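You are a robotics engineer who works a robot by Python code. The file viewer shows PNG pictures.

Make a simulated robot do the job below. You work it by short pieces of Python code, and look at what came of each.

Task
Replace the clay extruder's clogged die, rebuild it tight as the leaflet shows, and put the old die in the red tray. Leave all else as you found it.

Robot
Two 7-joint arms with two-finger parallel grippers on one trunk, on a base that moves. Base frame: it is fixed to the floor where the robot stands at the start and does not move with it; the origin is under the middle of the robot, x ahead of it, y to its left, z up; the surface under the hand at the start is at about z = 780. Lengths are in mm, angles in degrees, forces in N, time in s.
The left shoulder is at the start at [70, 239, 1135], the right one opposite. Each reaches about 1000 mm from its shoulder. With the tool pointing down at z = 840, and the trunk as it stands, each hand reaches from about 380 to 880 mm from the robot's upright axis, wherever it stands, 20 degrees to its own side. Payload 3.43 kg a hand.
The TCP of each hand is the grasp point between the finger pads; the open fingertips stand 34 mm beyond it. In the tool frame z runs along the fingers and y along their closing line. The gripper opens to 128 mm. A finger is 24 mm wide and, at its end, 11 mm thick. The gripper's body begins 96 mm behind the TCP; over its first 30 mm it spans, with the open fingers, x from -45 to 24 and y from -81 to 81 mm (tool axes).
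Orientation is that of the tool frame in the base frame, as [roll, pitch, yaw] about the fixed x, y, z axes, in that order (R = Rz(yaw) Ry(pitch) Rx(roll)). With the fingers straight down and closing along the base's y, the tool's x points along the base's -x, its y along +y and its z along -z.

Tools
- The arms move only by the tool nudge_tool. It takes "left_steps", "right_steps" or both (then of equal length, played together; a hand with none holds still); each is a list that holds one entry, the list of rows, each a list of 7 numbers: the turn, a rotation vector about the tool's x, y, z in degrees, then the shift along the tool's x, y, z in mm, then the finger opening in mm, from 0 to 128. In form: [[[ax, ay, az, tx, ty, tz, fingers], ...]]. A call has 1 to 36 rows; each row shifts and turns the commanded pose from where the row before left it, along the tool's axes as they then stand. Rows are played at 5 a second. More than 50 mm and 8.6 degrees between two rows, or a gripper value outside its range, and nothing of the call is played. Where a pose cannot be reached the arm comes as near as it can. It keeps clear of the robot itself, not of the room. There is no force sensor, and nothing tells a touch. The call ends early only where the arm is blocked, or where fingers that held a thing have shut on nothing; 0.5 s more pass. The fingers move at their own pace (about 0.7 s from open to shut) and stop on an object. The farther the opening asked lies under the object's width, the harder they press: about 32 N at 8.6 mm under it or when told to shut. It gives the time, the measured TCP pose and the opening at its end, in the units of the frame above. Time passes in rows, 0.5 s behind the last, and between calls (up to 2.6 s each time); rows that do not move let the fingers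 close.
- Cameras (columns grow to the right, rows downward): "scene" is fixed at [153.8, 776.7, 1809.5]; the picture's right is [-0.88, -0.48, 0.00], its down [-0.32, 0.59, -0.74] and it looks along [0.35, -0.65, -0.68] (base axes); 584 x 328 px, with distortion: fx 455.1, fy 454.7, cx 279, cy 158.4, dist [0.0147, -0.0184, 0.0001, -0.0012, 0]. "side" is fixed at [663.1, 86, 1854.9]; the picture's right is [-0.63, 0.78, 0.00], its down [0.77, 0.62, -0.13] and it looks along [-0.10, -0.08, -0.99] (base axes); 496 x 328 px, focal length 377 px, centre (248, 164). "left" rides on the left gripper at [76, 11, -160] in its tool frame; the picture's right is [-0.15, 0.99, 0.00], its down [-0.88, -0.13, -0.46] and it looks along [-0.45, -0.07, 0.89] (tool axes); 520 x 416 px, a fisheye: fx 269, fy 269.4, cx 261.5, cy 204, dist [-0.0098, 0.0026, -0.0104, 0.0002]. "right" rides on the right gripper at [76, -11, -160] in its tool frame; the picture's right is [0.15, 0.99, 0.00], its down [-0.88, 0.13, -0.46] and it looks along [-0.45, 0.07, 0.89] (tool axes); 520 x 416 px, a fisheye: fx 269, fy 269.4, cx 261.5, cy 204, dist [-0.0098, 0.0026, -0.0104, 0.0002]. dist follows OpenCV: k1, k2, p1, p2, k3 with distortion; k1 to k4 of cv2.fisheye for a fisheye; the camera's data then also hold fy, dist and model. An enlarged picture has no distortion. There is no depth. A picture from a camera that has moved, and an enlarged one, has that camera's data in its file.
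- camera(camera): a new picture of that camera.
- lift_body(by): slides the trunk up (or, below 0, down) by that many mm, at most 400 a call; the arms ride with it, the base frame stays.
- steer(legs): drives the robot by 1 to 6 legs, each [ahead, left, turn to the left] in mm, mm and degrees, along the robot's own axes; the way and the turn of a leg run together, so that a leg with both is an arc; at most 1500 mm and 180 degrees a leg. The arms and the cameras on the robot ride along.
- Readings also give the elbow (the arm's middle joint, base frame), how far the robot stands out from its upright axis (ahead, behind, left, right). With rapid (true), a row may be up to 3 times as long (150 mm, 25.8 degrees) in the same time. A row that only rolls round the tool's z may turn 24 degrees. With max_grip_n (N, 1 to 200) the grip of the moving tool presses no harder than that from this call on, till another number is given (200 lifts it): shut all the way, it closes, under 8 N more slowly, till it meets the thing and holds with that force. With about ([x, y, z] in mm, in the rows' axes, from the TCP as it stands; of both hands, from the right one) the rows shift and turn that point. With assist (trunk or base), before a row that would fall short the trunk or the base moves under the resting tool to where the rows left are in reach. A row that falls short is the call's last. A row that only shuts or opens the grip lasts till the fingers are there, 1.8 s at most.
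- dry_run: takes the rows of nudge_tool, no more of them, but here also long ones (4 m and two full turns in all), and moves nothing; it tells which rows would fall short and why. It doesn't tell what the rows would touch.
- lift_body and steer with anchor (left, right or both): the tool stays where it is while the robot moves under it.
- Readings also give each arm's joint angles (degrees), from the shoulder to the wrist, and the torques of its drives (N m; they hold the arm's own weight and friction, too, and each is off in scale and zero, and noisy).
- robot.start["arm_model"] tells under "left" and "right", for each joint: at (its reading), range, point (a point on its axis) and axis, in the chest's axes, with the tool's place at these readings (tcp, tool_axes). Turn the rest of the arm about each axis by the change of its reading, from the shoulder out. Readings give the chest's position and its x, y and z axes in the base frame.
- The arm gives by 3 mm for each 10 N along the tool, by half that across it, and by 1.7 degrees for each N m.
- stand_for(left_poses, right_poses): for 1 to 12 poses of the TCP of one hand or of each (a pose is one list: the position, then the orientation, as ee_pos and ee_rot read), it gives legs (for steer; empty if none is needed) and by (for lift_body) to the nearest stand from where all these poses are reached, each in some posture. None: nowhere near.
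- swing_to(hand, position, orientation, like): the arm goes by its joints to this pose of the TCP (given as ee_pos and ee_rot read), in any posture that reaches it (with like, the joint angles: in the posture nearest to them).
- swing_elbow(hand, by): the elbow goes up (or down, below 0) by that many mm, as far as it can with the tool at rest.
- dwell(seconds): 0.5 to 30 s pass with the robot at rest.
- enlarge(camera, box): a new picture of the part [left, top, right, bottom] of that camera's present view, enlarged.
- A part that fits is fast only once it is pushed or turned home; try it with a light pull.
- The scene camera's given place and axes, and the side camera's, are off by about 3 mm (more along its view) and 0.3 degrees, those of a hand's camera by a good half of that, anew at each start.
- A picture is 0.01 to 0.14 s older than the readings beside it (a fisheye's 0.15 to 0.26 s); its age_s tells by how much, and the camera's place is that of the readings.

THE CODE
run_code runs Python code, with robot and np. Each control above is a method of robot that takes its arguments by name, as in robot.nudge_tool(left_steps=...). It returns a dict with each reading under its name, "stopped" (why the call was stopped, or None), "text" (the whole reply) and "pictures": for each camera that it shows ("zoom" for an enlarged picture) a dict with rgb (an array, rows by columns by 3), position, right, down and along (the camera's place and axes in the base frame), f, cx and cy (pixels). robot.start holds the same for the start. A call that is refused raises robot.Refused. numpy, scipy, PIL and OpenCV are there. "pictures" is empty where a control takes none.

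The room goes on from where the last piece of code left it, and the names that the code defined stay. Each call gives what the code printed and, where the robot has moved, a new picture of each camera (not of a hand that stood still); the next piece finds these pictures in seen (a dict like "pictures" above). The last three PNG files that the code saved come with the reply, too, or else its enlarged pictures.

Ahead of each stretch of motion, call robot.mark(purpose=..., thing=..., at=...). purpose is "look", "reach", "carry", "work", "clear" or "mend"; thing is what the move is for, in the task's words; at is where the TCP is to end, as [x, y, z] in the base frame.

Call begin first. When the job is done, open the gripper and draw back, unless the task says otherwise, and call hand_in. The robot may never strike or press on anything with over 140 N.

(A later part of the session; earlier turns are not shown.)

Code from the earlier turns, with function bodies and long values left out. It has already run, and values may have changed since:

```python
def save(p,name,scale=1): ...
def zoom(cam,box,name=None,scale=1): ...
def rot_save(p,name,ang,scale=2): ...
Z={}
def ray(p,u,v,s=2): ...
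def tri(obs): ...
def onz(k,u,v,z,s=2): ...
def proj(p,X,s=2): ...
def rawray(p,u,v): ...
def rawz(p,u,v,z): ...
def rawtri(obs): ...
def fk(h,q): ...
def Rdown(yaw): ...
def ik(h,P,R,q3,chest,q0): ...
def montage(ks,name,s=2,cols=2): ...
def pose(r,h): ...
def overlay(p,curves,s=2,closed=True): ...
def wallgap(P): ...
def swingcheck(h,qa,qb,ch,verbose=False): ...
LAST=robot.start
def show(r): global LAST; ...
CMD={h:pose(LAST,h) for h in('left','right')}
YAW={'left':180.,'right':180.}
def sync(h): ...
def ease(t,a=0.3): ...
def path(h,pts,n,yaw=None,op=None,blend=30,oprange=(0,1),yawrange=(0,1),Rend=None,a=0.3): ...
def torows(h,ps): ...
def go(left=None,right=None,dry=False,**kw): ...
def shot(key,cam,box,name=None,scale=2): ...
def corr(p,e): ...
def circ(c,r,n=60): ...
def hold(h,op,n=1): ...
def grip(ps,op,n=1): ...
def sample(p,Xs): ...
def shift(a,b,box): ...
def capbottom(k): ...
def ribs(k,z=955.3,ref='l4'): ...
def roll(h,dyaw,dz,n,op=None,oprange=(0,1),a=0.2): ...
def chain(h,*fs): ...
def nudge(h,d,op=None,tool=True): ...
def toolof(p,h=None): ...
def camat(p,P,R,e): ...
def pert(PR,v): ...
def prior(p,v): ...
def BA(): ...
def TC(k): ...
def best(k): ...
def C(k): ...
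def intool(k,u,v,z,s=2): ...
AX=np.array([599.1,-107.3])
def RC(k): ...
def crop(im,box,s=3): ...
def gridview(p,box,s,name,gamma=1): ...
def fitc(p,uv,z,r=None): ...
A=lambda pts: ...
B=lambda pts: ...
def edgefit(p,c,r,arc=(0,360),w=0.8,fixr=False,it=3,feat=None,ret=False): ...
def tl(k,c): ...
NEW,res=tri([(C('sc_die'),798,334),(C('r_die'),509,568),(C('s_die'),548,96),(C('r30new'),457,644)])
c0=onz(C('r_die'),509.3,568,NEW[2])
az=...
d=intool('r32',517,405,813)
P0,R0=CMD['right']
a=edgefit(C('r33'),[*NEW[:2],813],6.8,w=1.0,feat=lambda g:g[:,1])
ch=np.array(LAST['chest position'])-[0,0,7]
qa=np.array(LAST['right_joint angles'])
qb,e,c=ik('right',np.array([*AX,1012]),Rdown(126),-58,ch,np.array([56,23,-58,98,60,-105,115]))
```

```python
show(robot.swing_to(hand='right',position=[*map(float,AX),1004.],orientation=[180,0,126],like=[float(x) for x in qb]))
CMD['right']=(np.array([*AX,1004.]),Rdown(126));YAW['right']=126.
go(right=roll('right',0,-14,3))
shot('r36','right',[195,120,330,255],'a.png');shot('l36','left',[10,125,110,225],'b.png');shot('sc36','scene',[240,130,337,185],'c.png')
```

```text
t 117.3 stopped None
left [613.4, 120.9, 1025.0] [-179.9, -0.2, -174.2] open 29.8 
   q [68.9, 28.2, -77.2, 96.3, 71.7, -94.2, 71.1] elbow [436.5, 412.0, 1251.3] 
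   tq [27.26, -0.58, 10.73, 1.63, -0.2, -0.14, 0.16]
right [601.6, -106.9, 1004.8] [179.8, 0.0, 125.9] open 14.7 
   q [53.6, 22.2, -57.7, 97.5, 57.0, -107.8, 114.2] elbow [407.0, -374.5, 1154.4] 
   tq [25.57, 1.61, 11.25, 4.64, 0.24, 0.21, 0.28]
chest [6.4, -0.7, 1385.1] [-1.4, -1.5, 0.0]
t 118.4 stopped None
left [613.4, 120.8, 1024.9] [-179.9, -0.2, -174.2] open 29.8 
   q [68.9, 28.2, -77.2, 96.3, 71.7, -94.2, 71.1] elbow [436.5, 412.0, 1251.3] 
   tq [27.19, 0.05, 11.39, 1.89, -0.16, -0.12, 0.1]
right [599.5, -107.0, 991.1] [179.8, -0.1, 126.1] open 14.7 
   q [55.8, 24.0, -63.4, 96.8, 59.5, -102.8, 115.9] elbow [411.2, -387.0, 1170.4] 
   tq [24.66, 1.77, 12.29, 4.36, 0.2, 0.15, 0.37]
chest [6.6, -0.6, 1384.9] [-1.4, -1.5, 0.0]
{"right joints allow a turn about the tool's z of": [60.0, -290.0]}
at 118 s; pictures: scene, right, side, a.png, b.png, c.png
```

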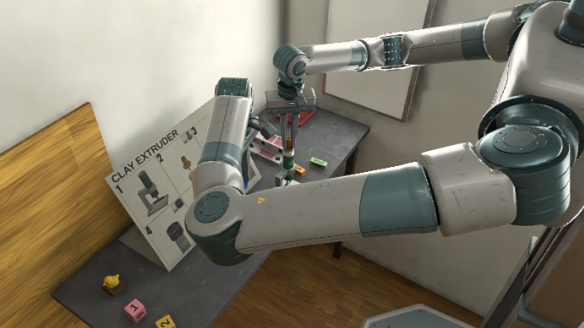

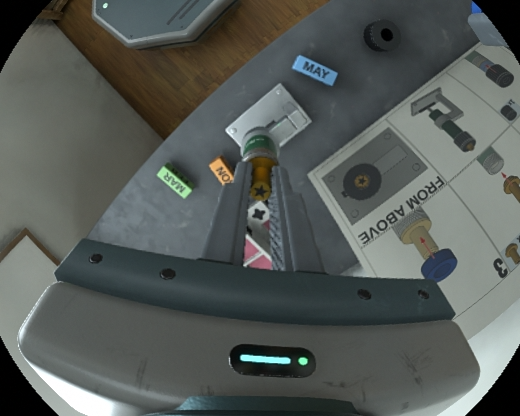

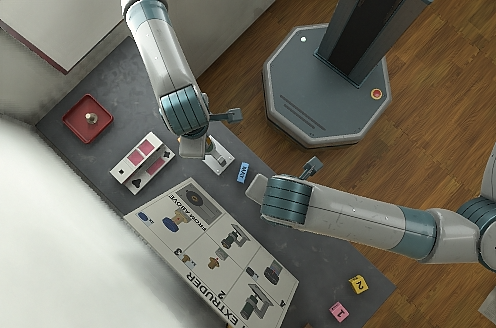

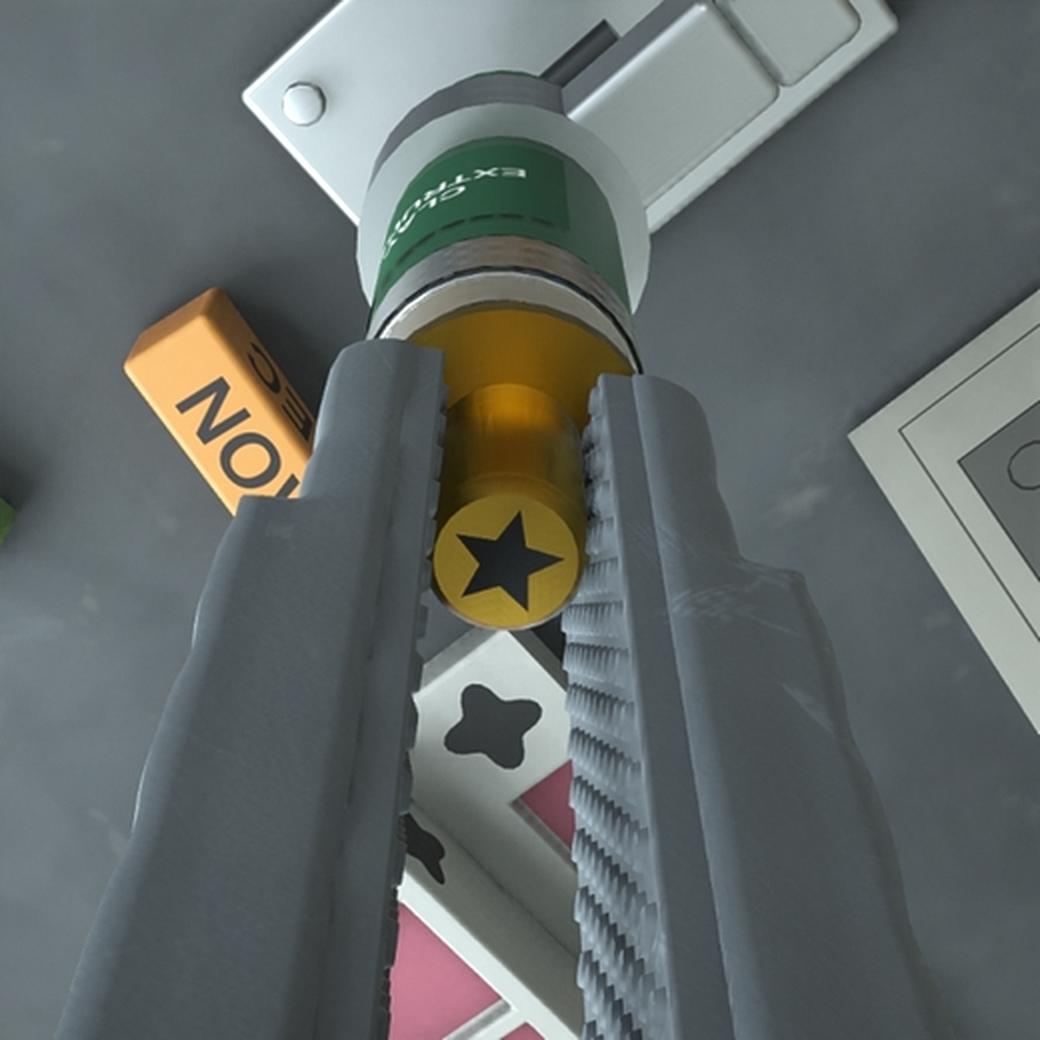

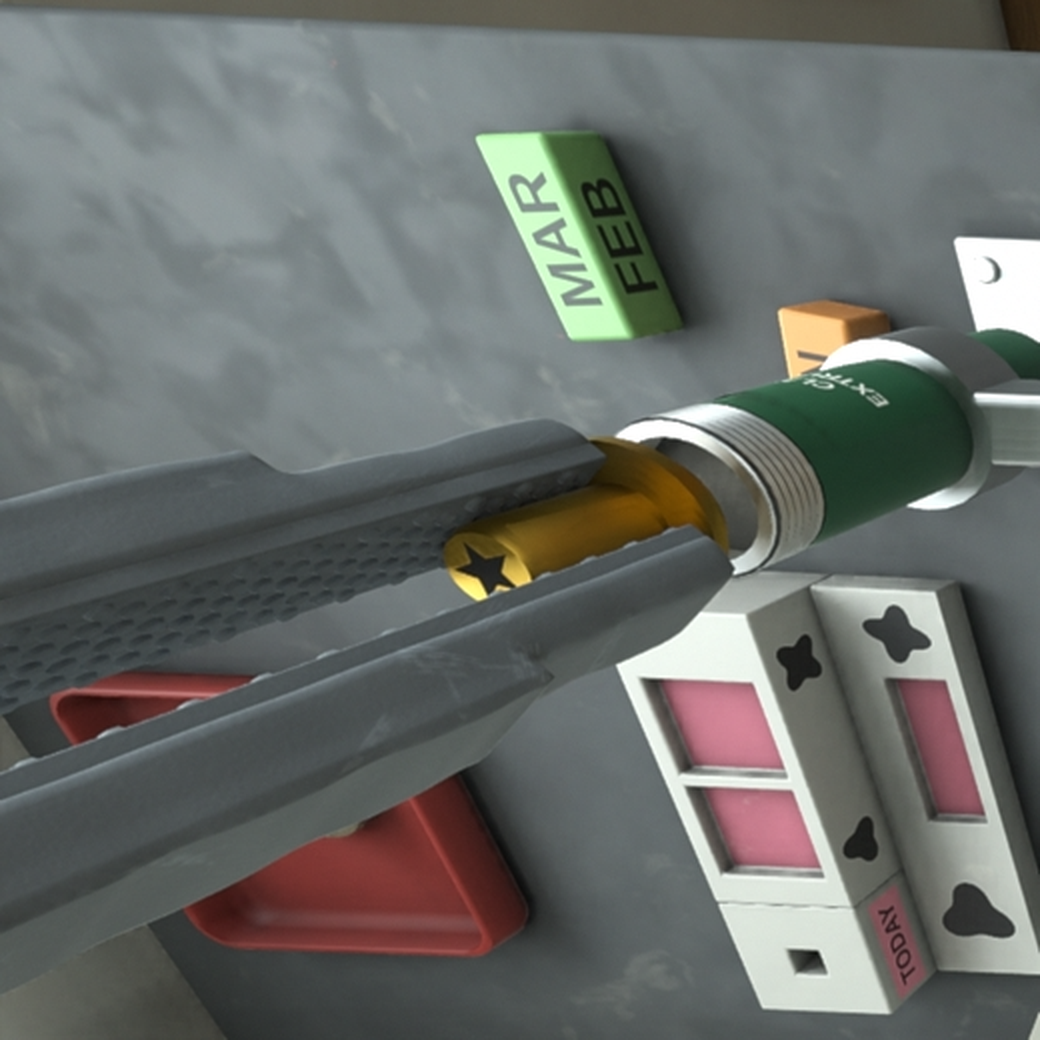

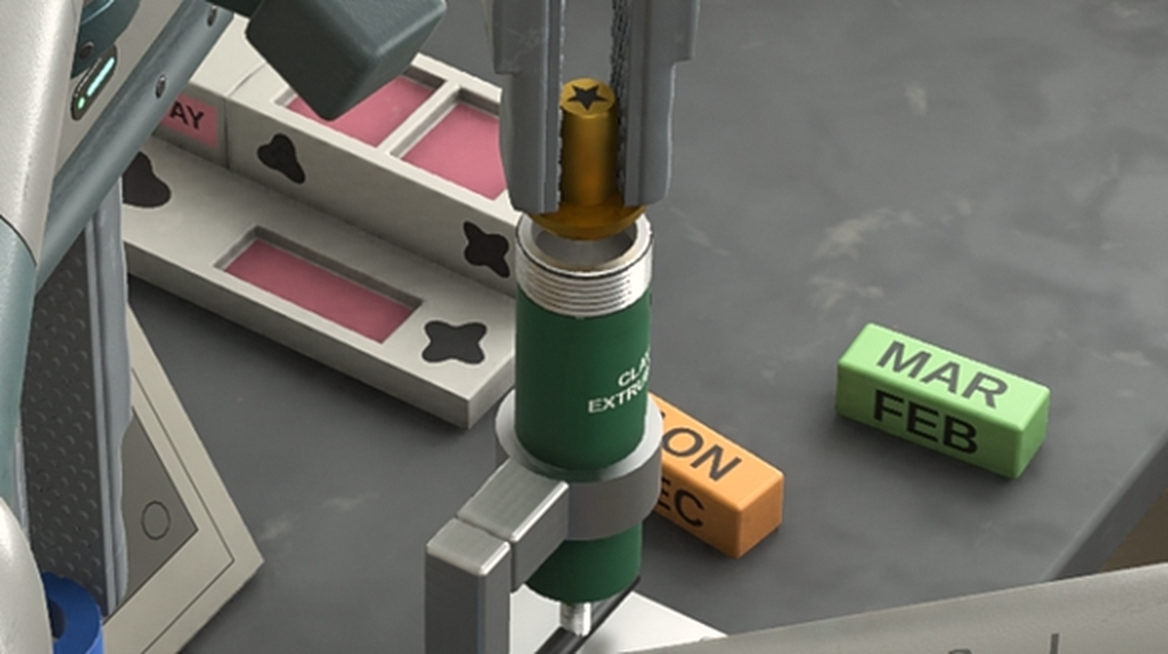

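```python
green=lambda g:np.log(g[:,1]+15)-np.log(g[:,0]+15)
def BC(k,arc=(-55,55)):
    p=C(k);a=edgefit(p,[*AX,924.3],16.5,arc=arc,w=2.2,fixr=True,feat=green,it=4)
    p=dict(p);p['position']=p['position']+np.r_[AX-a[0][:2],0];p['reg']=(AX-a[0][:2],a[2]);return p
for k in['r27','r28','r29','r36','l27','l28','l36','sc36','l30']: print(k,BC(k)['reg'])
print('old seated',tri([(BC('r27'),508,562),(BC('l27'),551,545)]))
print('new',tri([(BC('r36'),508.5,561.5),(BC('l36'),483,568)]),tri([(BC('r36'),508.5,561.5),(BC('l36'),483,568),(BC('sc36'),588,95)]))
print('bore',edgefit(BC('l30'),[*AX,938],13,w=1.5),edgefit(C('s30'),[*AX,938],13,w=1.5))
for k,z in(('r28',941),('r36',953)): print(k,'flange',edgefit(BC(k),[*AX,z],15.8,arc=(-35,35),w=.6,fixr=True))
print(onz(BC('r36'),508.5,561.5,980.3),onz(BC('r28'),507,556,968.3))
```

```text
r27 (array([-0.79,  0.53]), 0.04)
r28 (array([-0.06,  1.5 ]), 0.02)
r29 (array([-0.98,  0.47]), 0.04)
r36 (array([0.18, 0.79]), 0.04)
l27 (array([-0.32,  1.17]), 0.07)
l28 (array([-0.26,  1.11]), 0.07)
l36 (array([-0.4 ,  1.27]), 0.05)
sc36 (array([ 0.49, -0.99]), 0.08)
l30 (array([-0.25,  0.69]), 0.07)
old seated (array([ 598.83, -106.94,  969.13]), array([0.14, 0.14]))
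new (array([ 598.67, -105.88,  982.17]), array([0.41, 0.41])) (array([ 598.57, -105.9 ,  982.26]), array([0.47, 0.36, 0.21]))
bore (array([ 599.18, -107.35,  938.  ]), 12.82, 0.06) (array([ 599.42, -106.85,  938.  ]), 12.87, 0.06)
r28 flange (array([ 598.62, -106.87,  941.  ]), 15.8, 0.04)
r36 flange (array([ 599.26, -106.33,  953.  ]), 15.8, 0.03)
[ 599.69 -106.54  980.3 ] [ 598.81 -106.9   968.3 ]
at 118 s; pictures: none, as the robot has not moved
```

```python
robot.mark(purpose='carry',thing='new die',at=[*AX,978])
go(right=chain('right',lambda:nudge('right',[0.15,-0.9,-3],tool=False),lambda:roll('right',0,-10.8,5)))
shot('r37','right',[195,120,330,255]);shot('l37','left',[10,125,110,225]);shot('sc37','scene',[240,130,337,185],'b.png')
montage(['r28','l28','r37','l37'],'a.png',1.5)
```

```text
t 119.8 stopped None
left [613.4, 120.9, 1025.0] [-179.9, -0.2, -174.2] open 29.8 
   q [68.9, 28.2, -77.2, 96.3, 71.7, -94.2, 71.1] elbow [436.5, 412.0, 1251.3] 
   tq [26.33, -0.48, 10.71, 1.24, -0.21, -0.09, 0.18]
right [599.7, -107.5, 978.0] [179.9, 0.0, 125.9] open 14.7 
   q [54.9, 23.9, -63.8, 96.0, 58.5, -101.7, 115.3] elbow [411.7, -386.7, 1164.3] 
   tq [23.24, 1.08, 10.37, 3.99, 0.07, 0.5, 0.37]
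chest [6.5, -0.6, 1385.0] [-1.4, -1.5, 0.0]
{"right joints allow a turn about the tool's z of": [70.0, -290.0]}
at 120 s; pictures: scene, right, side, b.png, a.png
```

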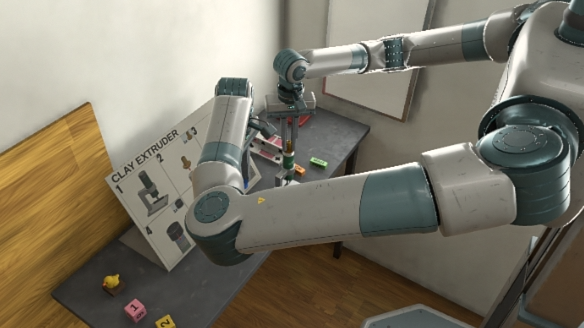

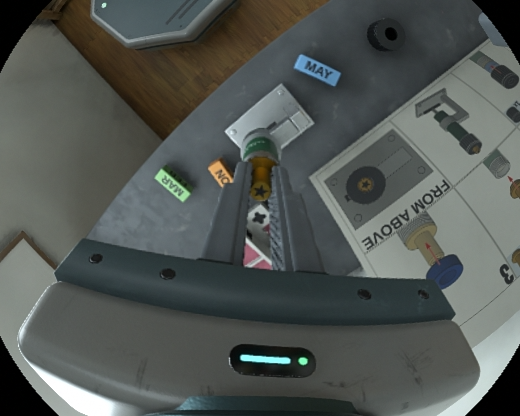

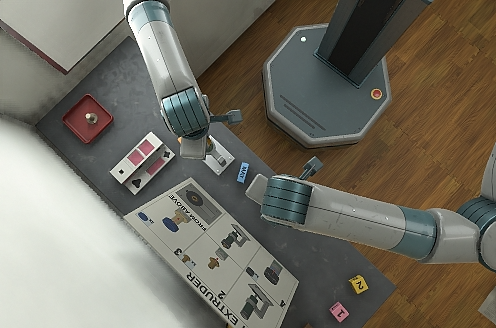

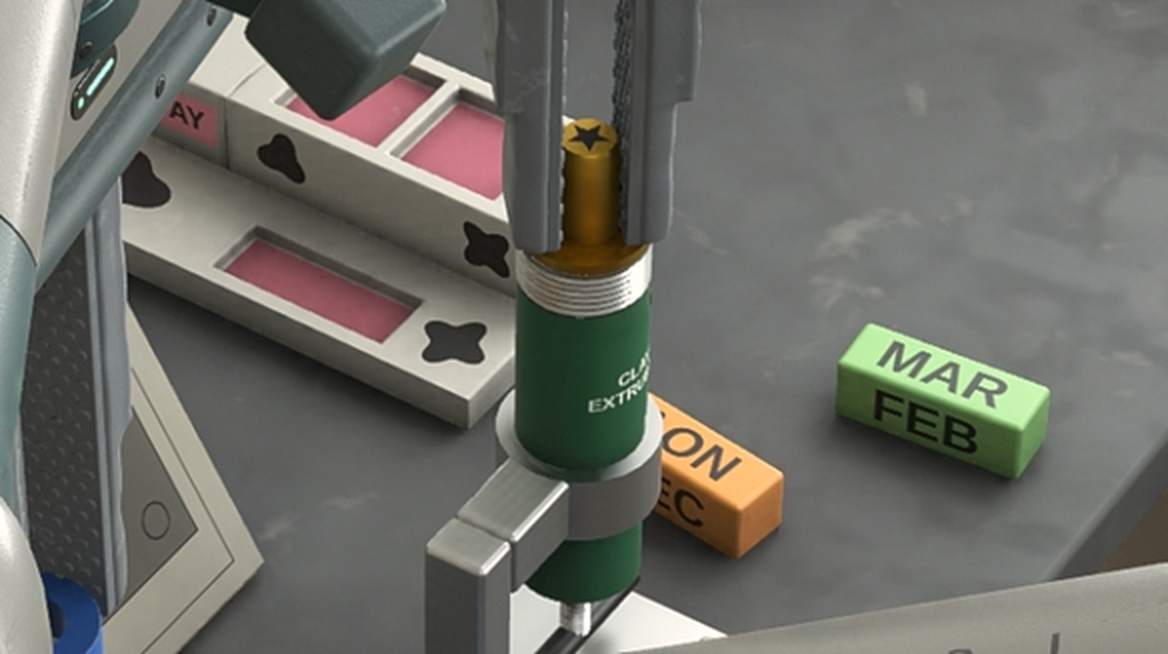

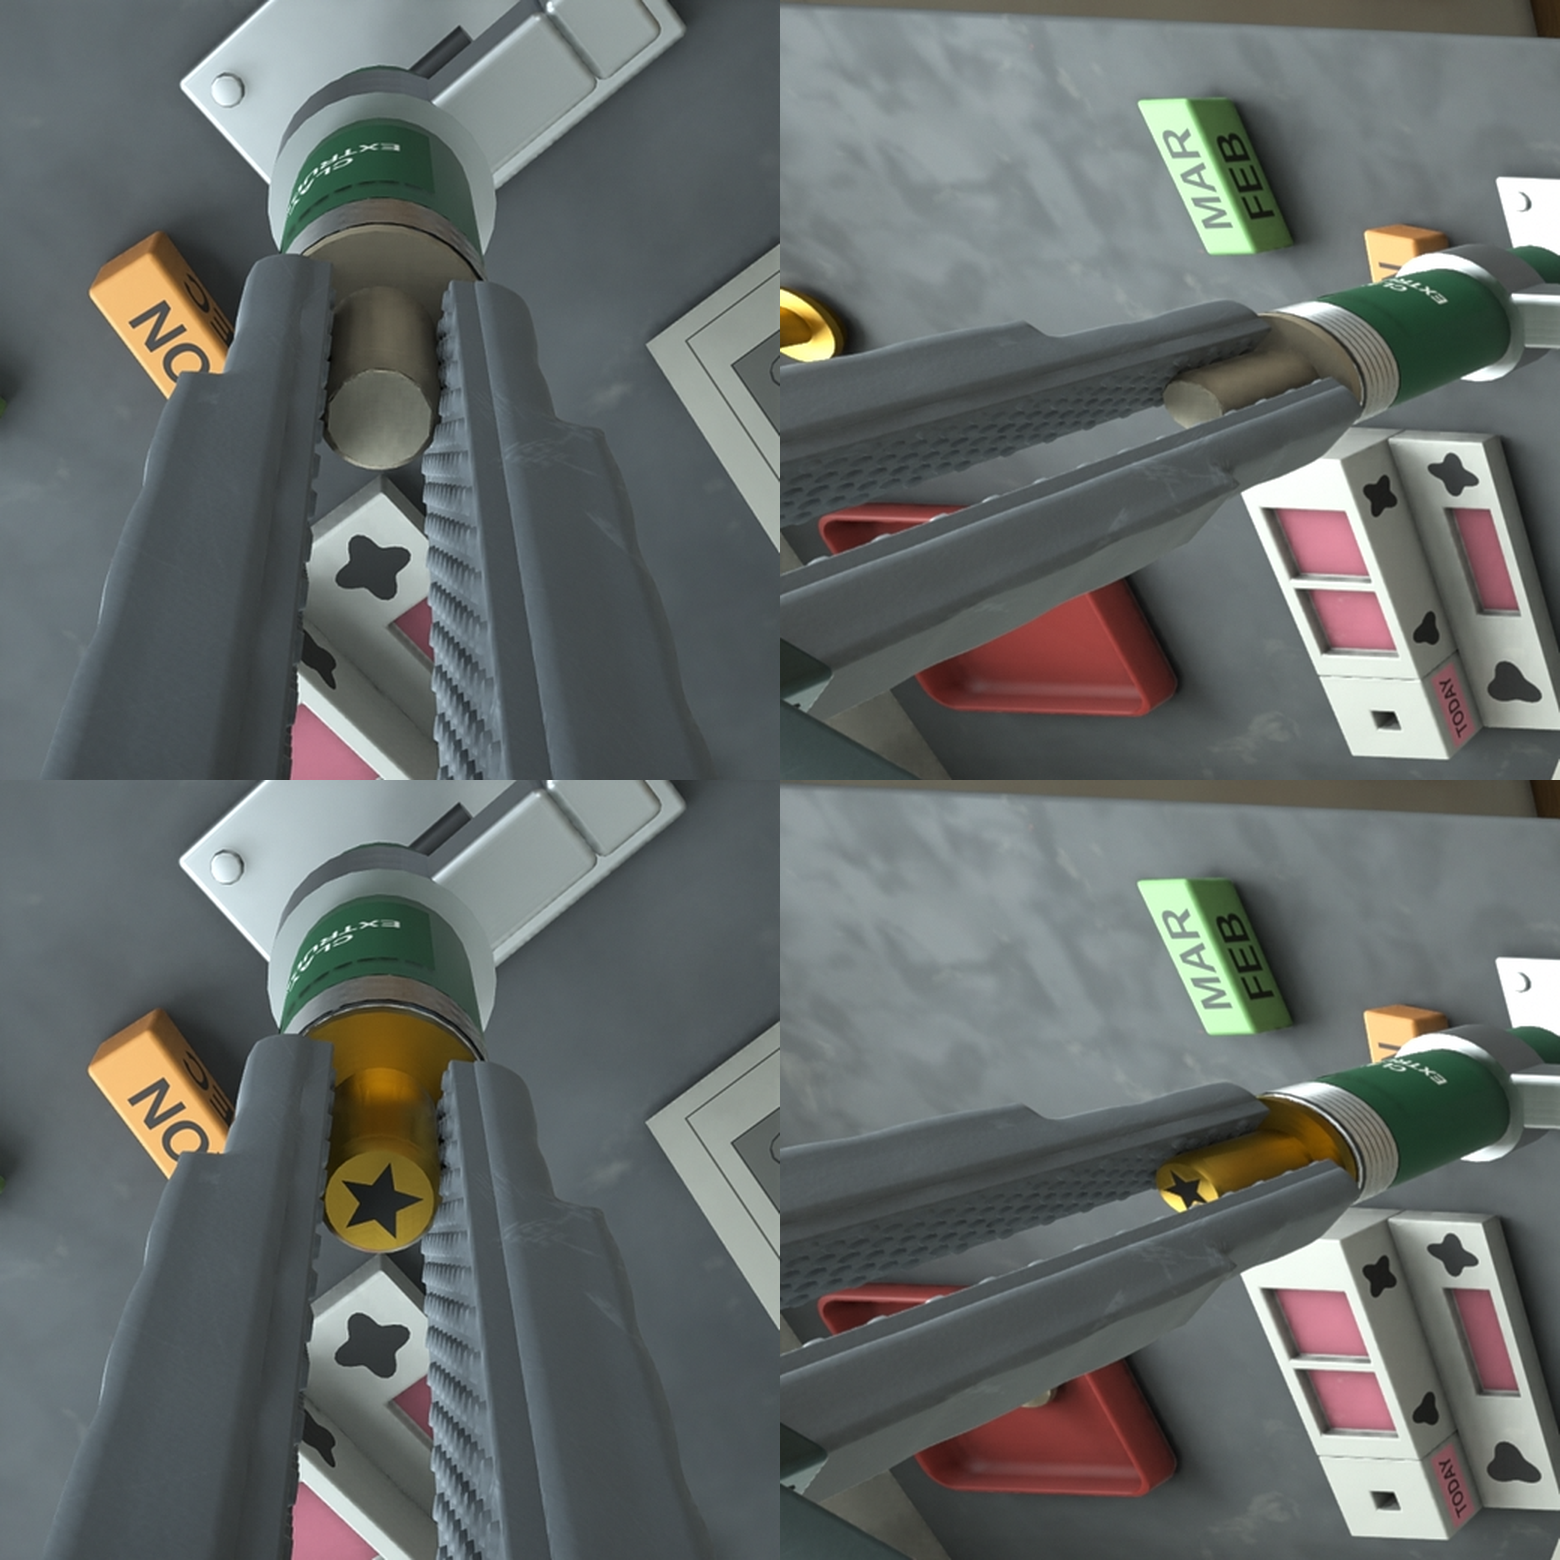

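```python
print('new',tri([(BC('r37'),508.5,561.5),(BC('l37'),(1186-780)/.75,(1190-780)/.75)]),tri([(BC('r37'),508.5,561.5),(BC('sc37'),589,136)]))
print('old',tri([(BC('r28'),507,556),(BC('l28'),(1192-780)/.75,406/.75)]))
gridview(Z['l37'],(480,370,860,620),3,'a.png',0.8);gridview(Z['l28'],(480,370,860,620),3,'b.png',0.8)
```

```text
new (array([ 598.3 , -106.37,  970.97]), array([0.08, 0.08])) (array([ 598.8 , -107.21,  968.63]), array([0.31, 0.31]))
old (array([ 598.18, -106.46,  969.57]), array([0.23, 0.23]))
at 120 s; pictures: a.png, b.png
```

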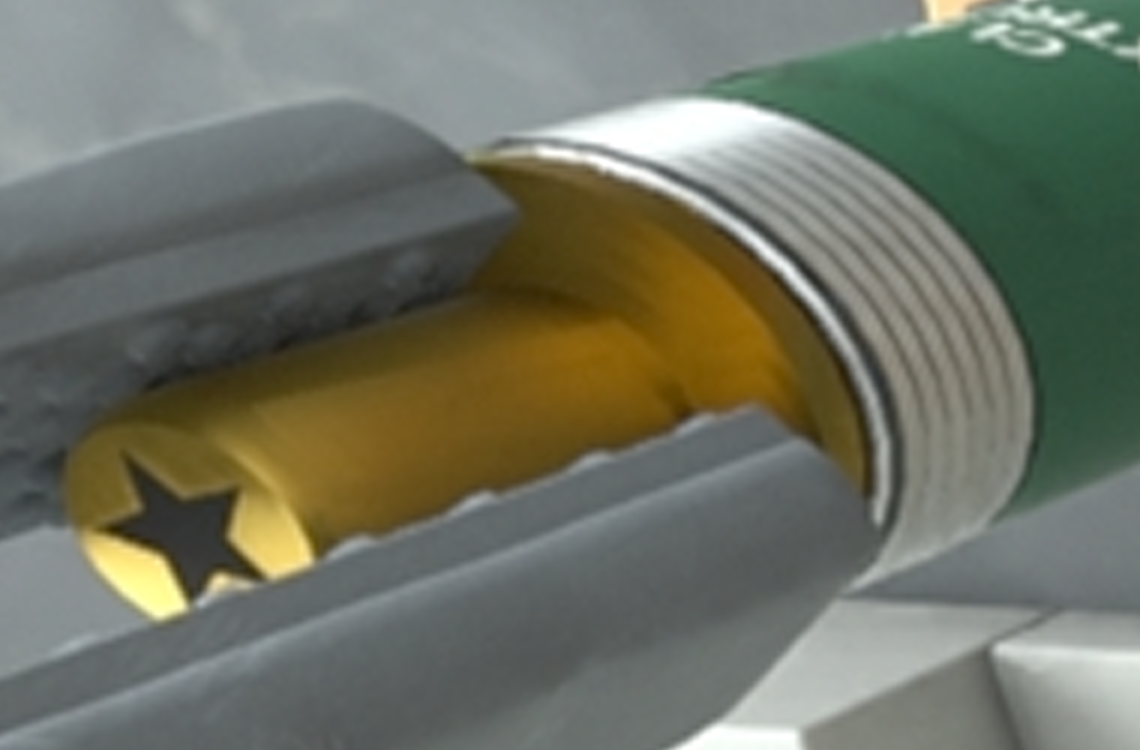

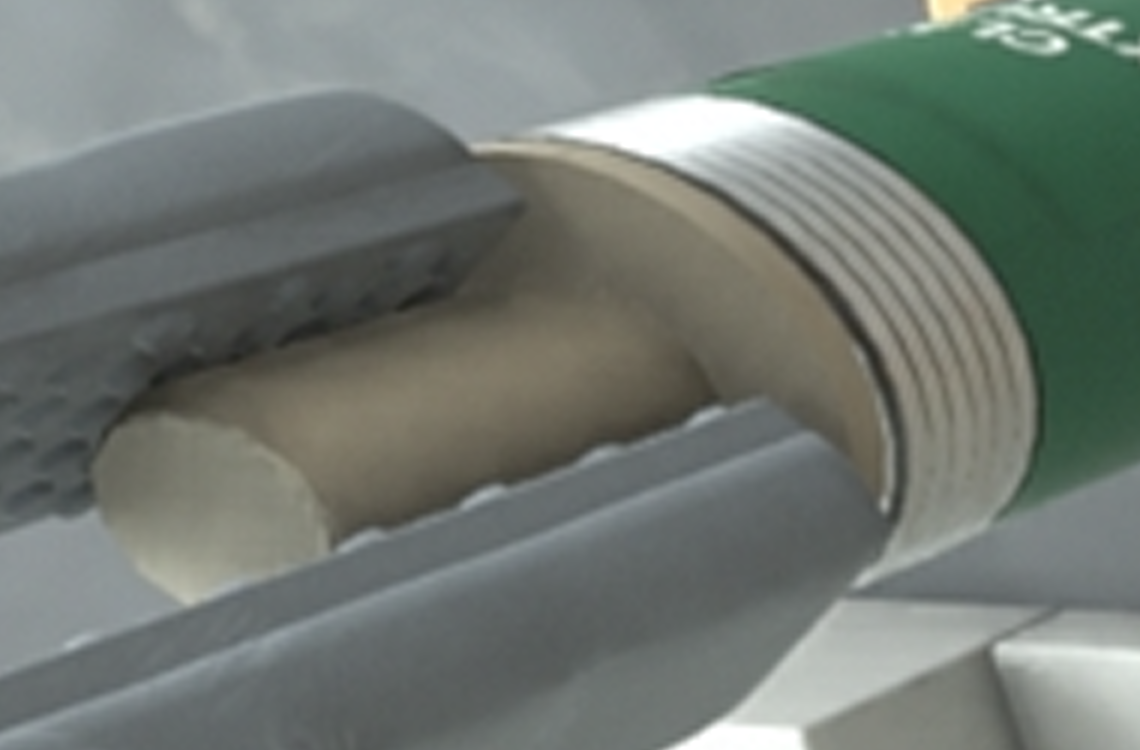

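```python
robot.mark(purpose='work',thing='new die',at=[*AX,977])
go(right=chain('right',lambda:nudge('right',[0.6,-0.2,1.0]),lambda:nudge('right',[0,0,1.5])))
shot('r38','right',[195,120,330,255]);shot('l38','left',[10,125,110,225])
gridview(Z['l38'],(480,370,860,620),3,'a.png',0.8);montage(['r37','r38'],'b.png',1.5)
```

```text
t 120.5 stopped None
left [613.0, 120.8, 1025.2] [-179.9, -0.2, -174.2] open 29.8 
   q [68.9, 28.2, -77.2, 96.2, 71.7, -94.2, 71.1] elbow [436.5, 412.0, 1251.3] 
   tq [26.54, -0.34, 9.5, 1.14, -0.26, -0.13, 0.1]
right [599.7, -107.4, 978.0] [180.0, 0.1, 125.9] open 14.7 
   q [54.9, 23.8, -63.8, 95.7, 58.5, -101.7, 115.1] elbow [408.5, -385.2, 1164.6] 
   tq [20.57, 0.85, 7.73, 3.11, 0.32, 0.58, 0.31]
chest [6.0, 0.9, 1384.3] [-1.4, -1.5, 0.0]
{"right joints allow a turn about the tool's z of": [70.0, -290.0]}
at 120 s; pictures: scene, side, a.png, b.png
```

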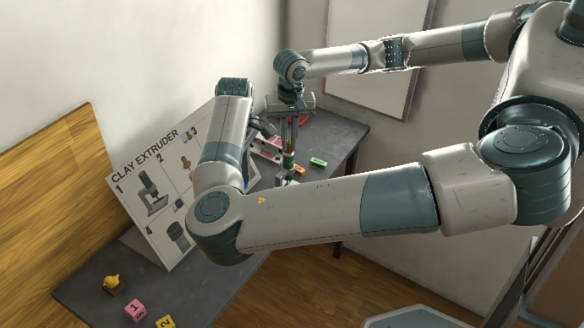

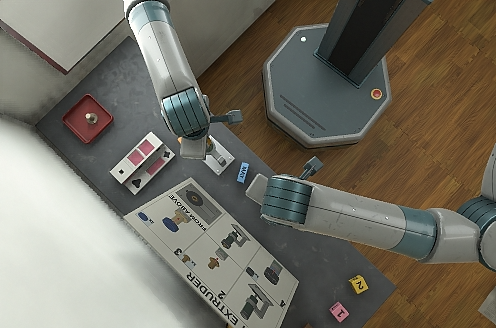

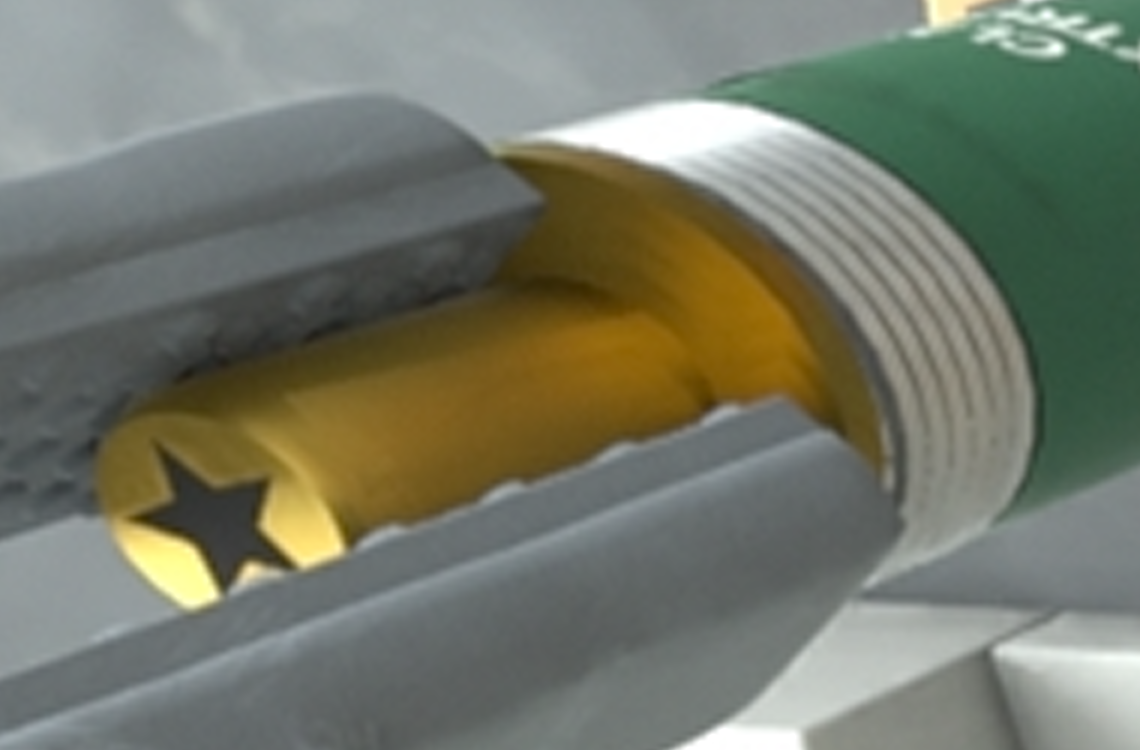

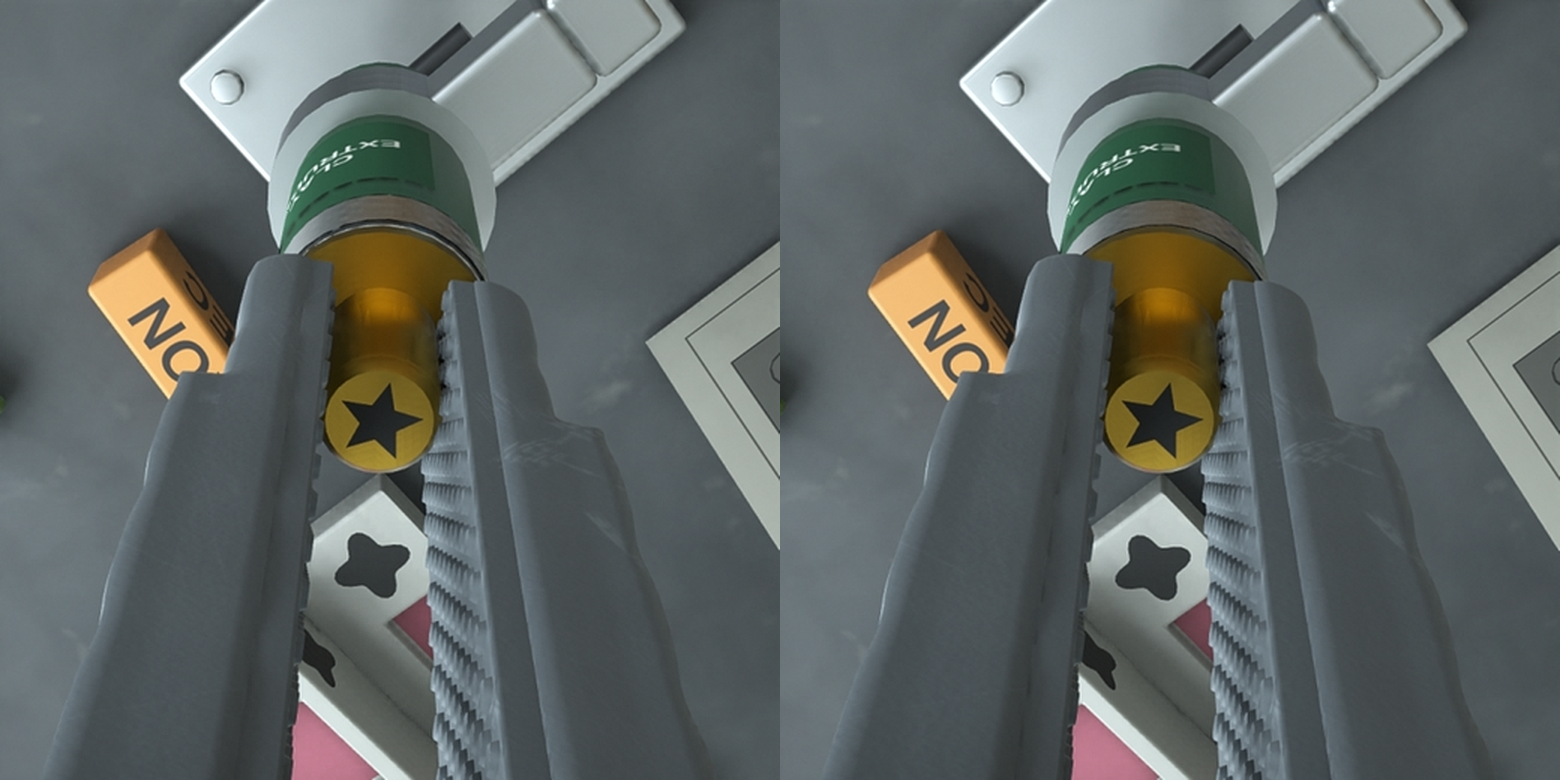

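```python
robot.mark(purpose='clear',thing='new die',at=[755,-300,1000])
P0=CMD['right'][0]
pr=chain('right',lambda:nudge('right',[0,0,-2.5]),lambda:hold('right',34),lambda:path('right',[[P0[0],P0[1],1036],[715,-200,1020],[755,-300,1000]],16,yaw=204,blend=[20,50],yawrange=(.2,1)))
t=go(right=pr,dry=True)
for p in pr[:8]: print(p[0])
if 'every row' in t:
    go(right=pr)
    shot('l39','left',[10,125,110,225],'c.png');shot('r39','right',[430,125,518,213]);shot('s39','side',[165,122,248,177]);shot('sc39','scene',[240,130,337,185])
    montage(['r39'],'a.png',2,1);montage(['s39','sc39'],'b.png',1.5)
```

```text
right_steps 18 max rot 7.1691 max shift 27.483189210133528
every row is in reach
[ 598.74 -107.83  976.2 ]
[ 598.74 -107.83  976.2 ]
[ 598.74 -107.83  979.06]
[ 598.74 -107.83  987.65]
[ 598.74 -107.83 1001.97]
[ 599.18 -108.18 1021.97]
[ 614.45 -120.29 1033.84]
[ 635.87 -137.27 1030.89]
t 124.8 stopped None
left [613.4, 120.5, 1025.0] [-179.9, -0.2, -174.2] open 29.8 
   q [68.8, 28.2, -77.2, 96.3, 71.7, -94.1, 71.2] elbow [434.5, 414.5, 1250.9] 
   tq [26.67, -0.13, 10.49, 1.48, -0.13, -0.17, 0.06]
right [756.1, -300.7, 999.7] [-180.0, 0.0, -156.0] open 33.6 
   q [70.7, 30.2, -73.3, 59.8, 72.1, -87.1, 3.6] elbow [435.3, -427.3, 1267.0] 
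   tq [29.74, 2.47, 11.71, 2.77, 0.22, -0.11, 0.33]
chest [7.1, 0.0, 1384.8] [-1.4, -1.5, 0.0]
{"right joints allow a turn about the tool's z of": [170.0, -170.0]}
at 125 s; pictures: scene, right, side, c.png, a.png, b.png
```

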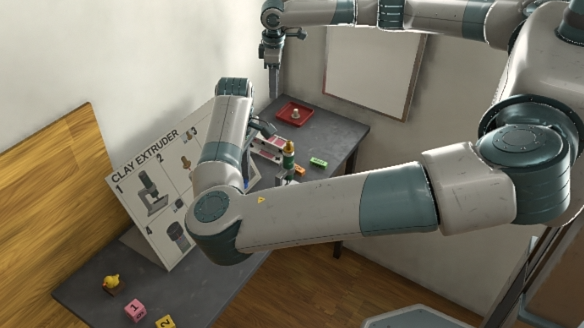

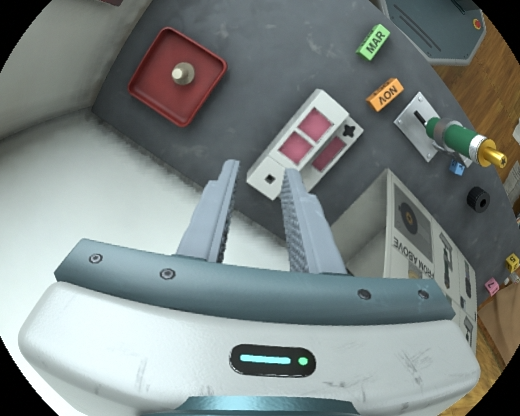

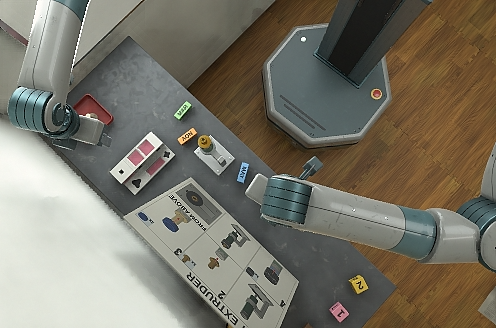

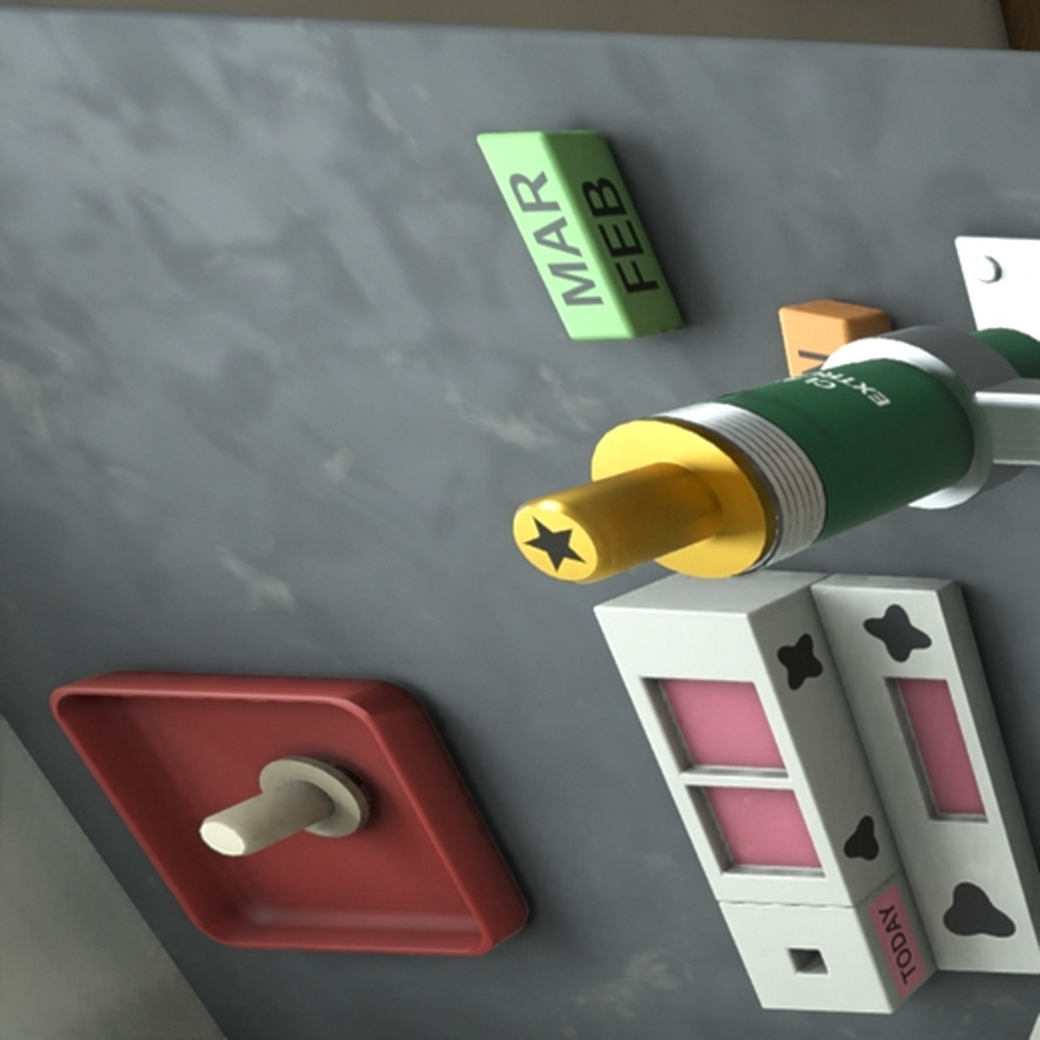

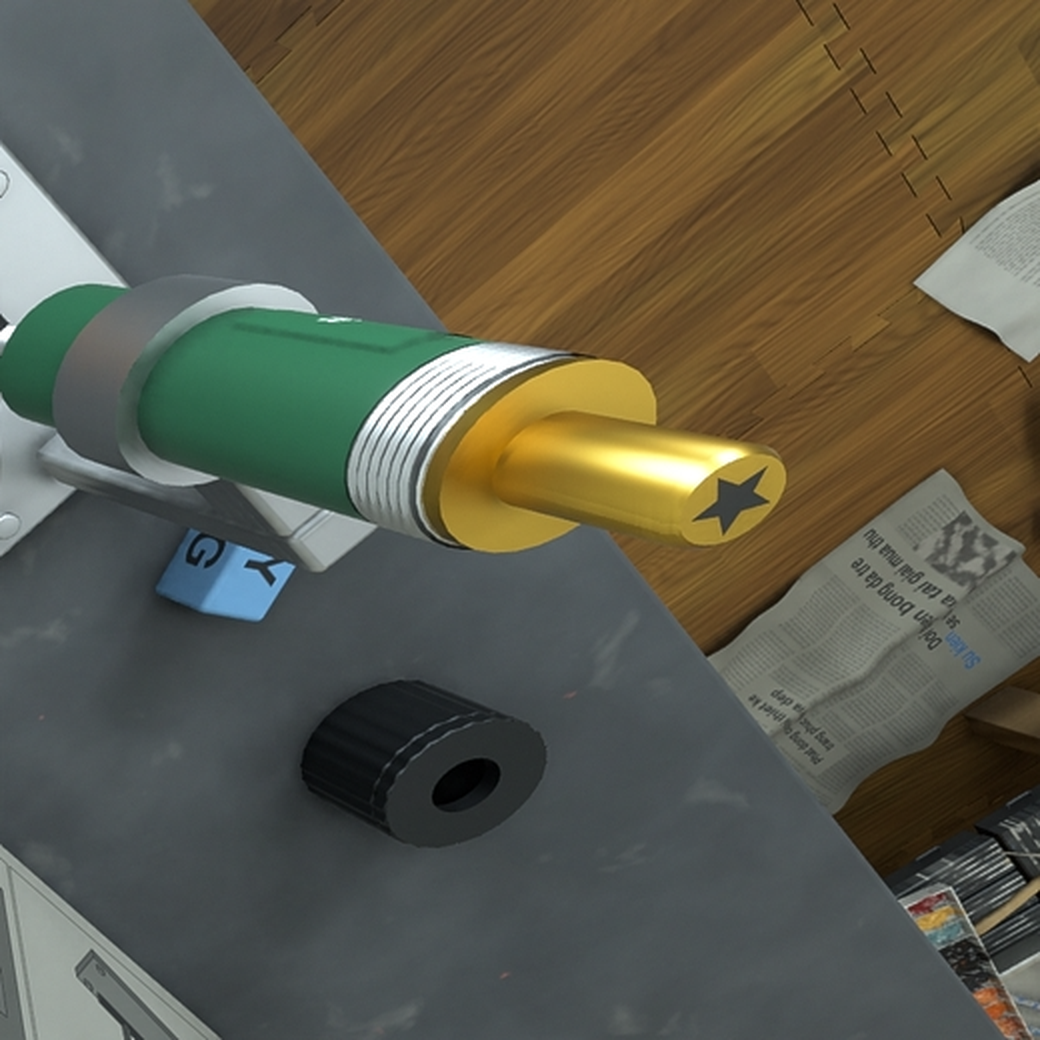

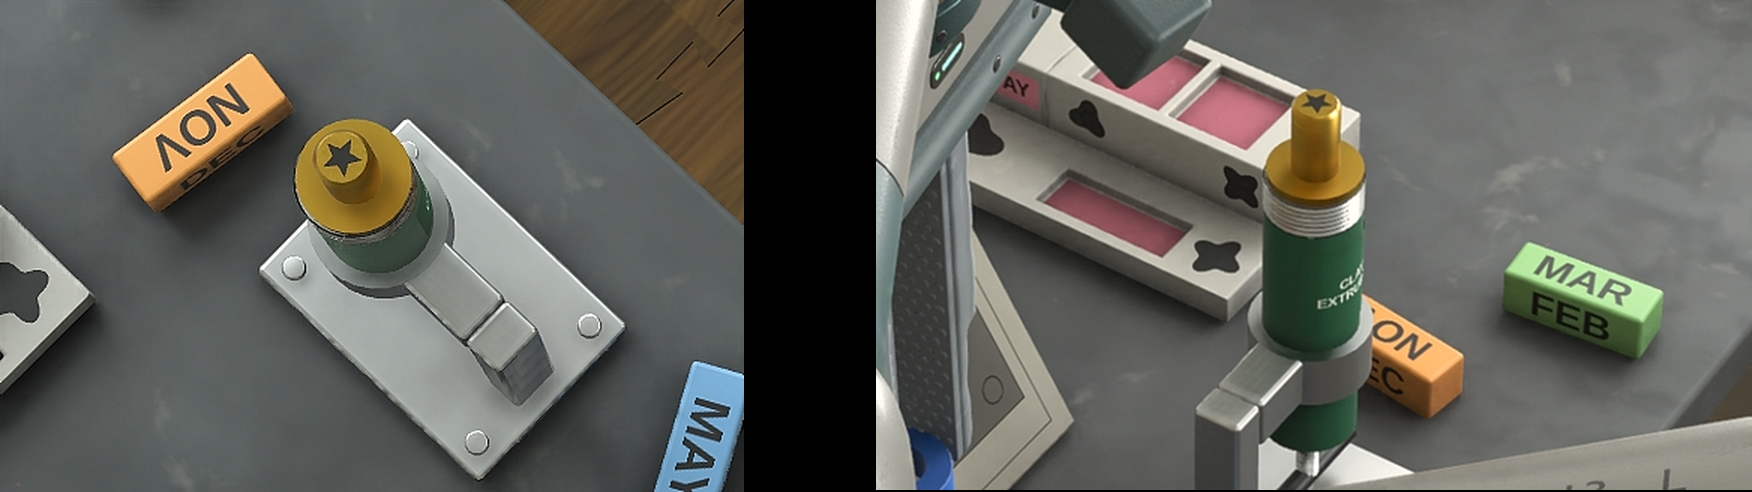

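```python
robot.mark(purpose='carry',thing='blue ring',at=[*AX,978])
pl=path('left',[[597.2,-108,1028],[597.2,-108,1010]],14,yaw=262,blend=14)
t=go(left=pl,dry=True)
if 'every row' in t:
    go(left=pl)
    shot('l40','left',[215,130,305,220],'a.png');shot('r40','right',[430,125,518,213],'b.png')
```

```text
left_steps 14 max rot 6.3866 max shift 24.592284430690857
every row is in reach
t 128.2 stopped None
left [599.2, -110.3, 1011.0] [-179.8, 0.1, -98.3] open 29.8 
   q [64.0, -1.0, -72.3, 77.2, 59.8, -100.0, 153.1] elbow [461.4, 201.8, 1205.0] 
   tq [26.16, -5.44, 9.32, 3.45, -0.19, -0.18, 0.19]
right [756.2, -301.0, 999.5] [179.9, 0.0, -156.0] open 33.6 
   q [70.7, 30.1, -73.3, 59.8, 72.2, -87.1, 3.6] elbow [440.8, -427.1, 1265.7] 
   tq [30.13, 2.87, 11.28, 2.75, 0.14, 0.04, 0.34]
chest [8.1, -2.1, 1384.6] [-1.4, -1.5, 0.0]
{"left joints allow a turn about the tool's z of": [330.0, -30.0]}
at 128 s; pictures: scene, left, side, a.png, b.png
```

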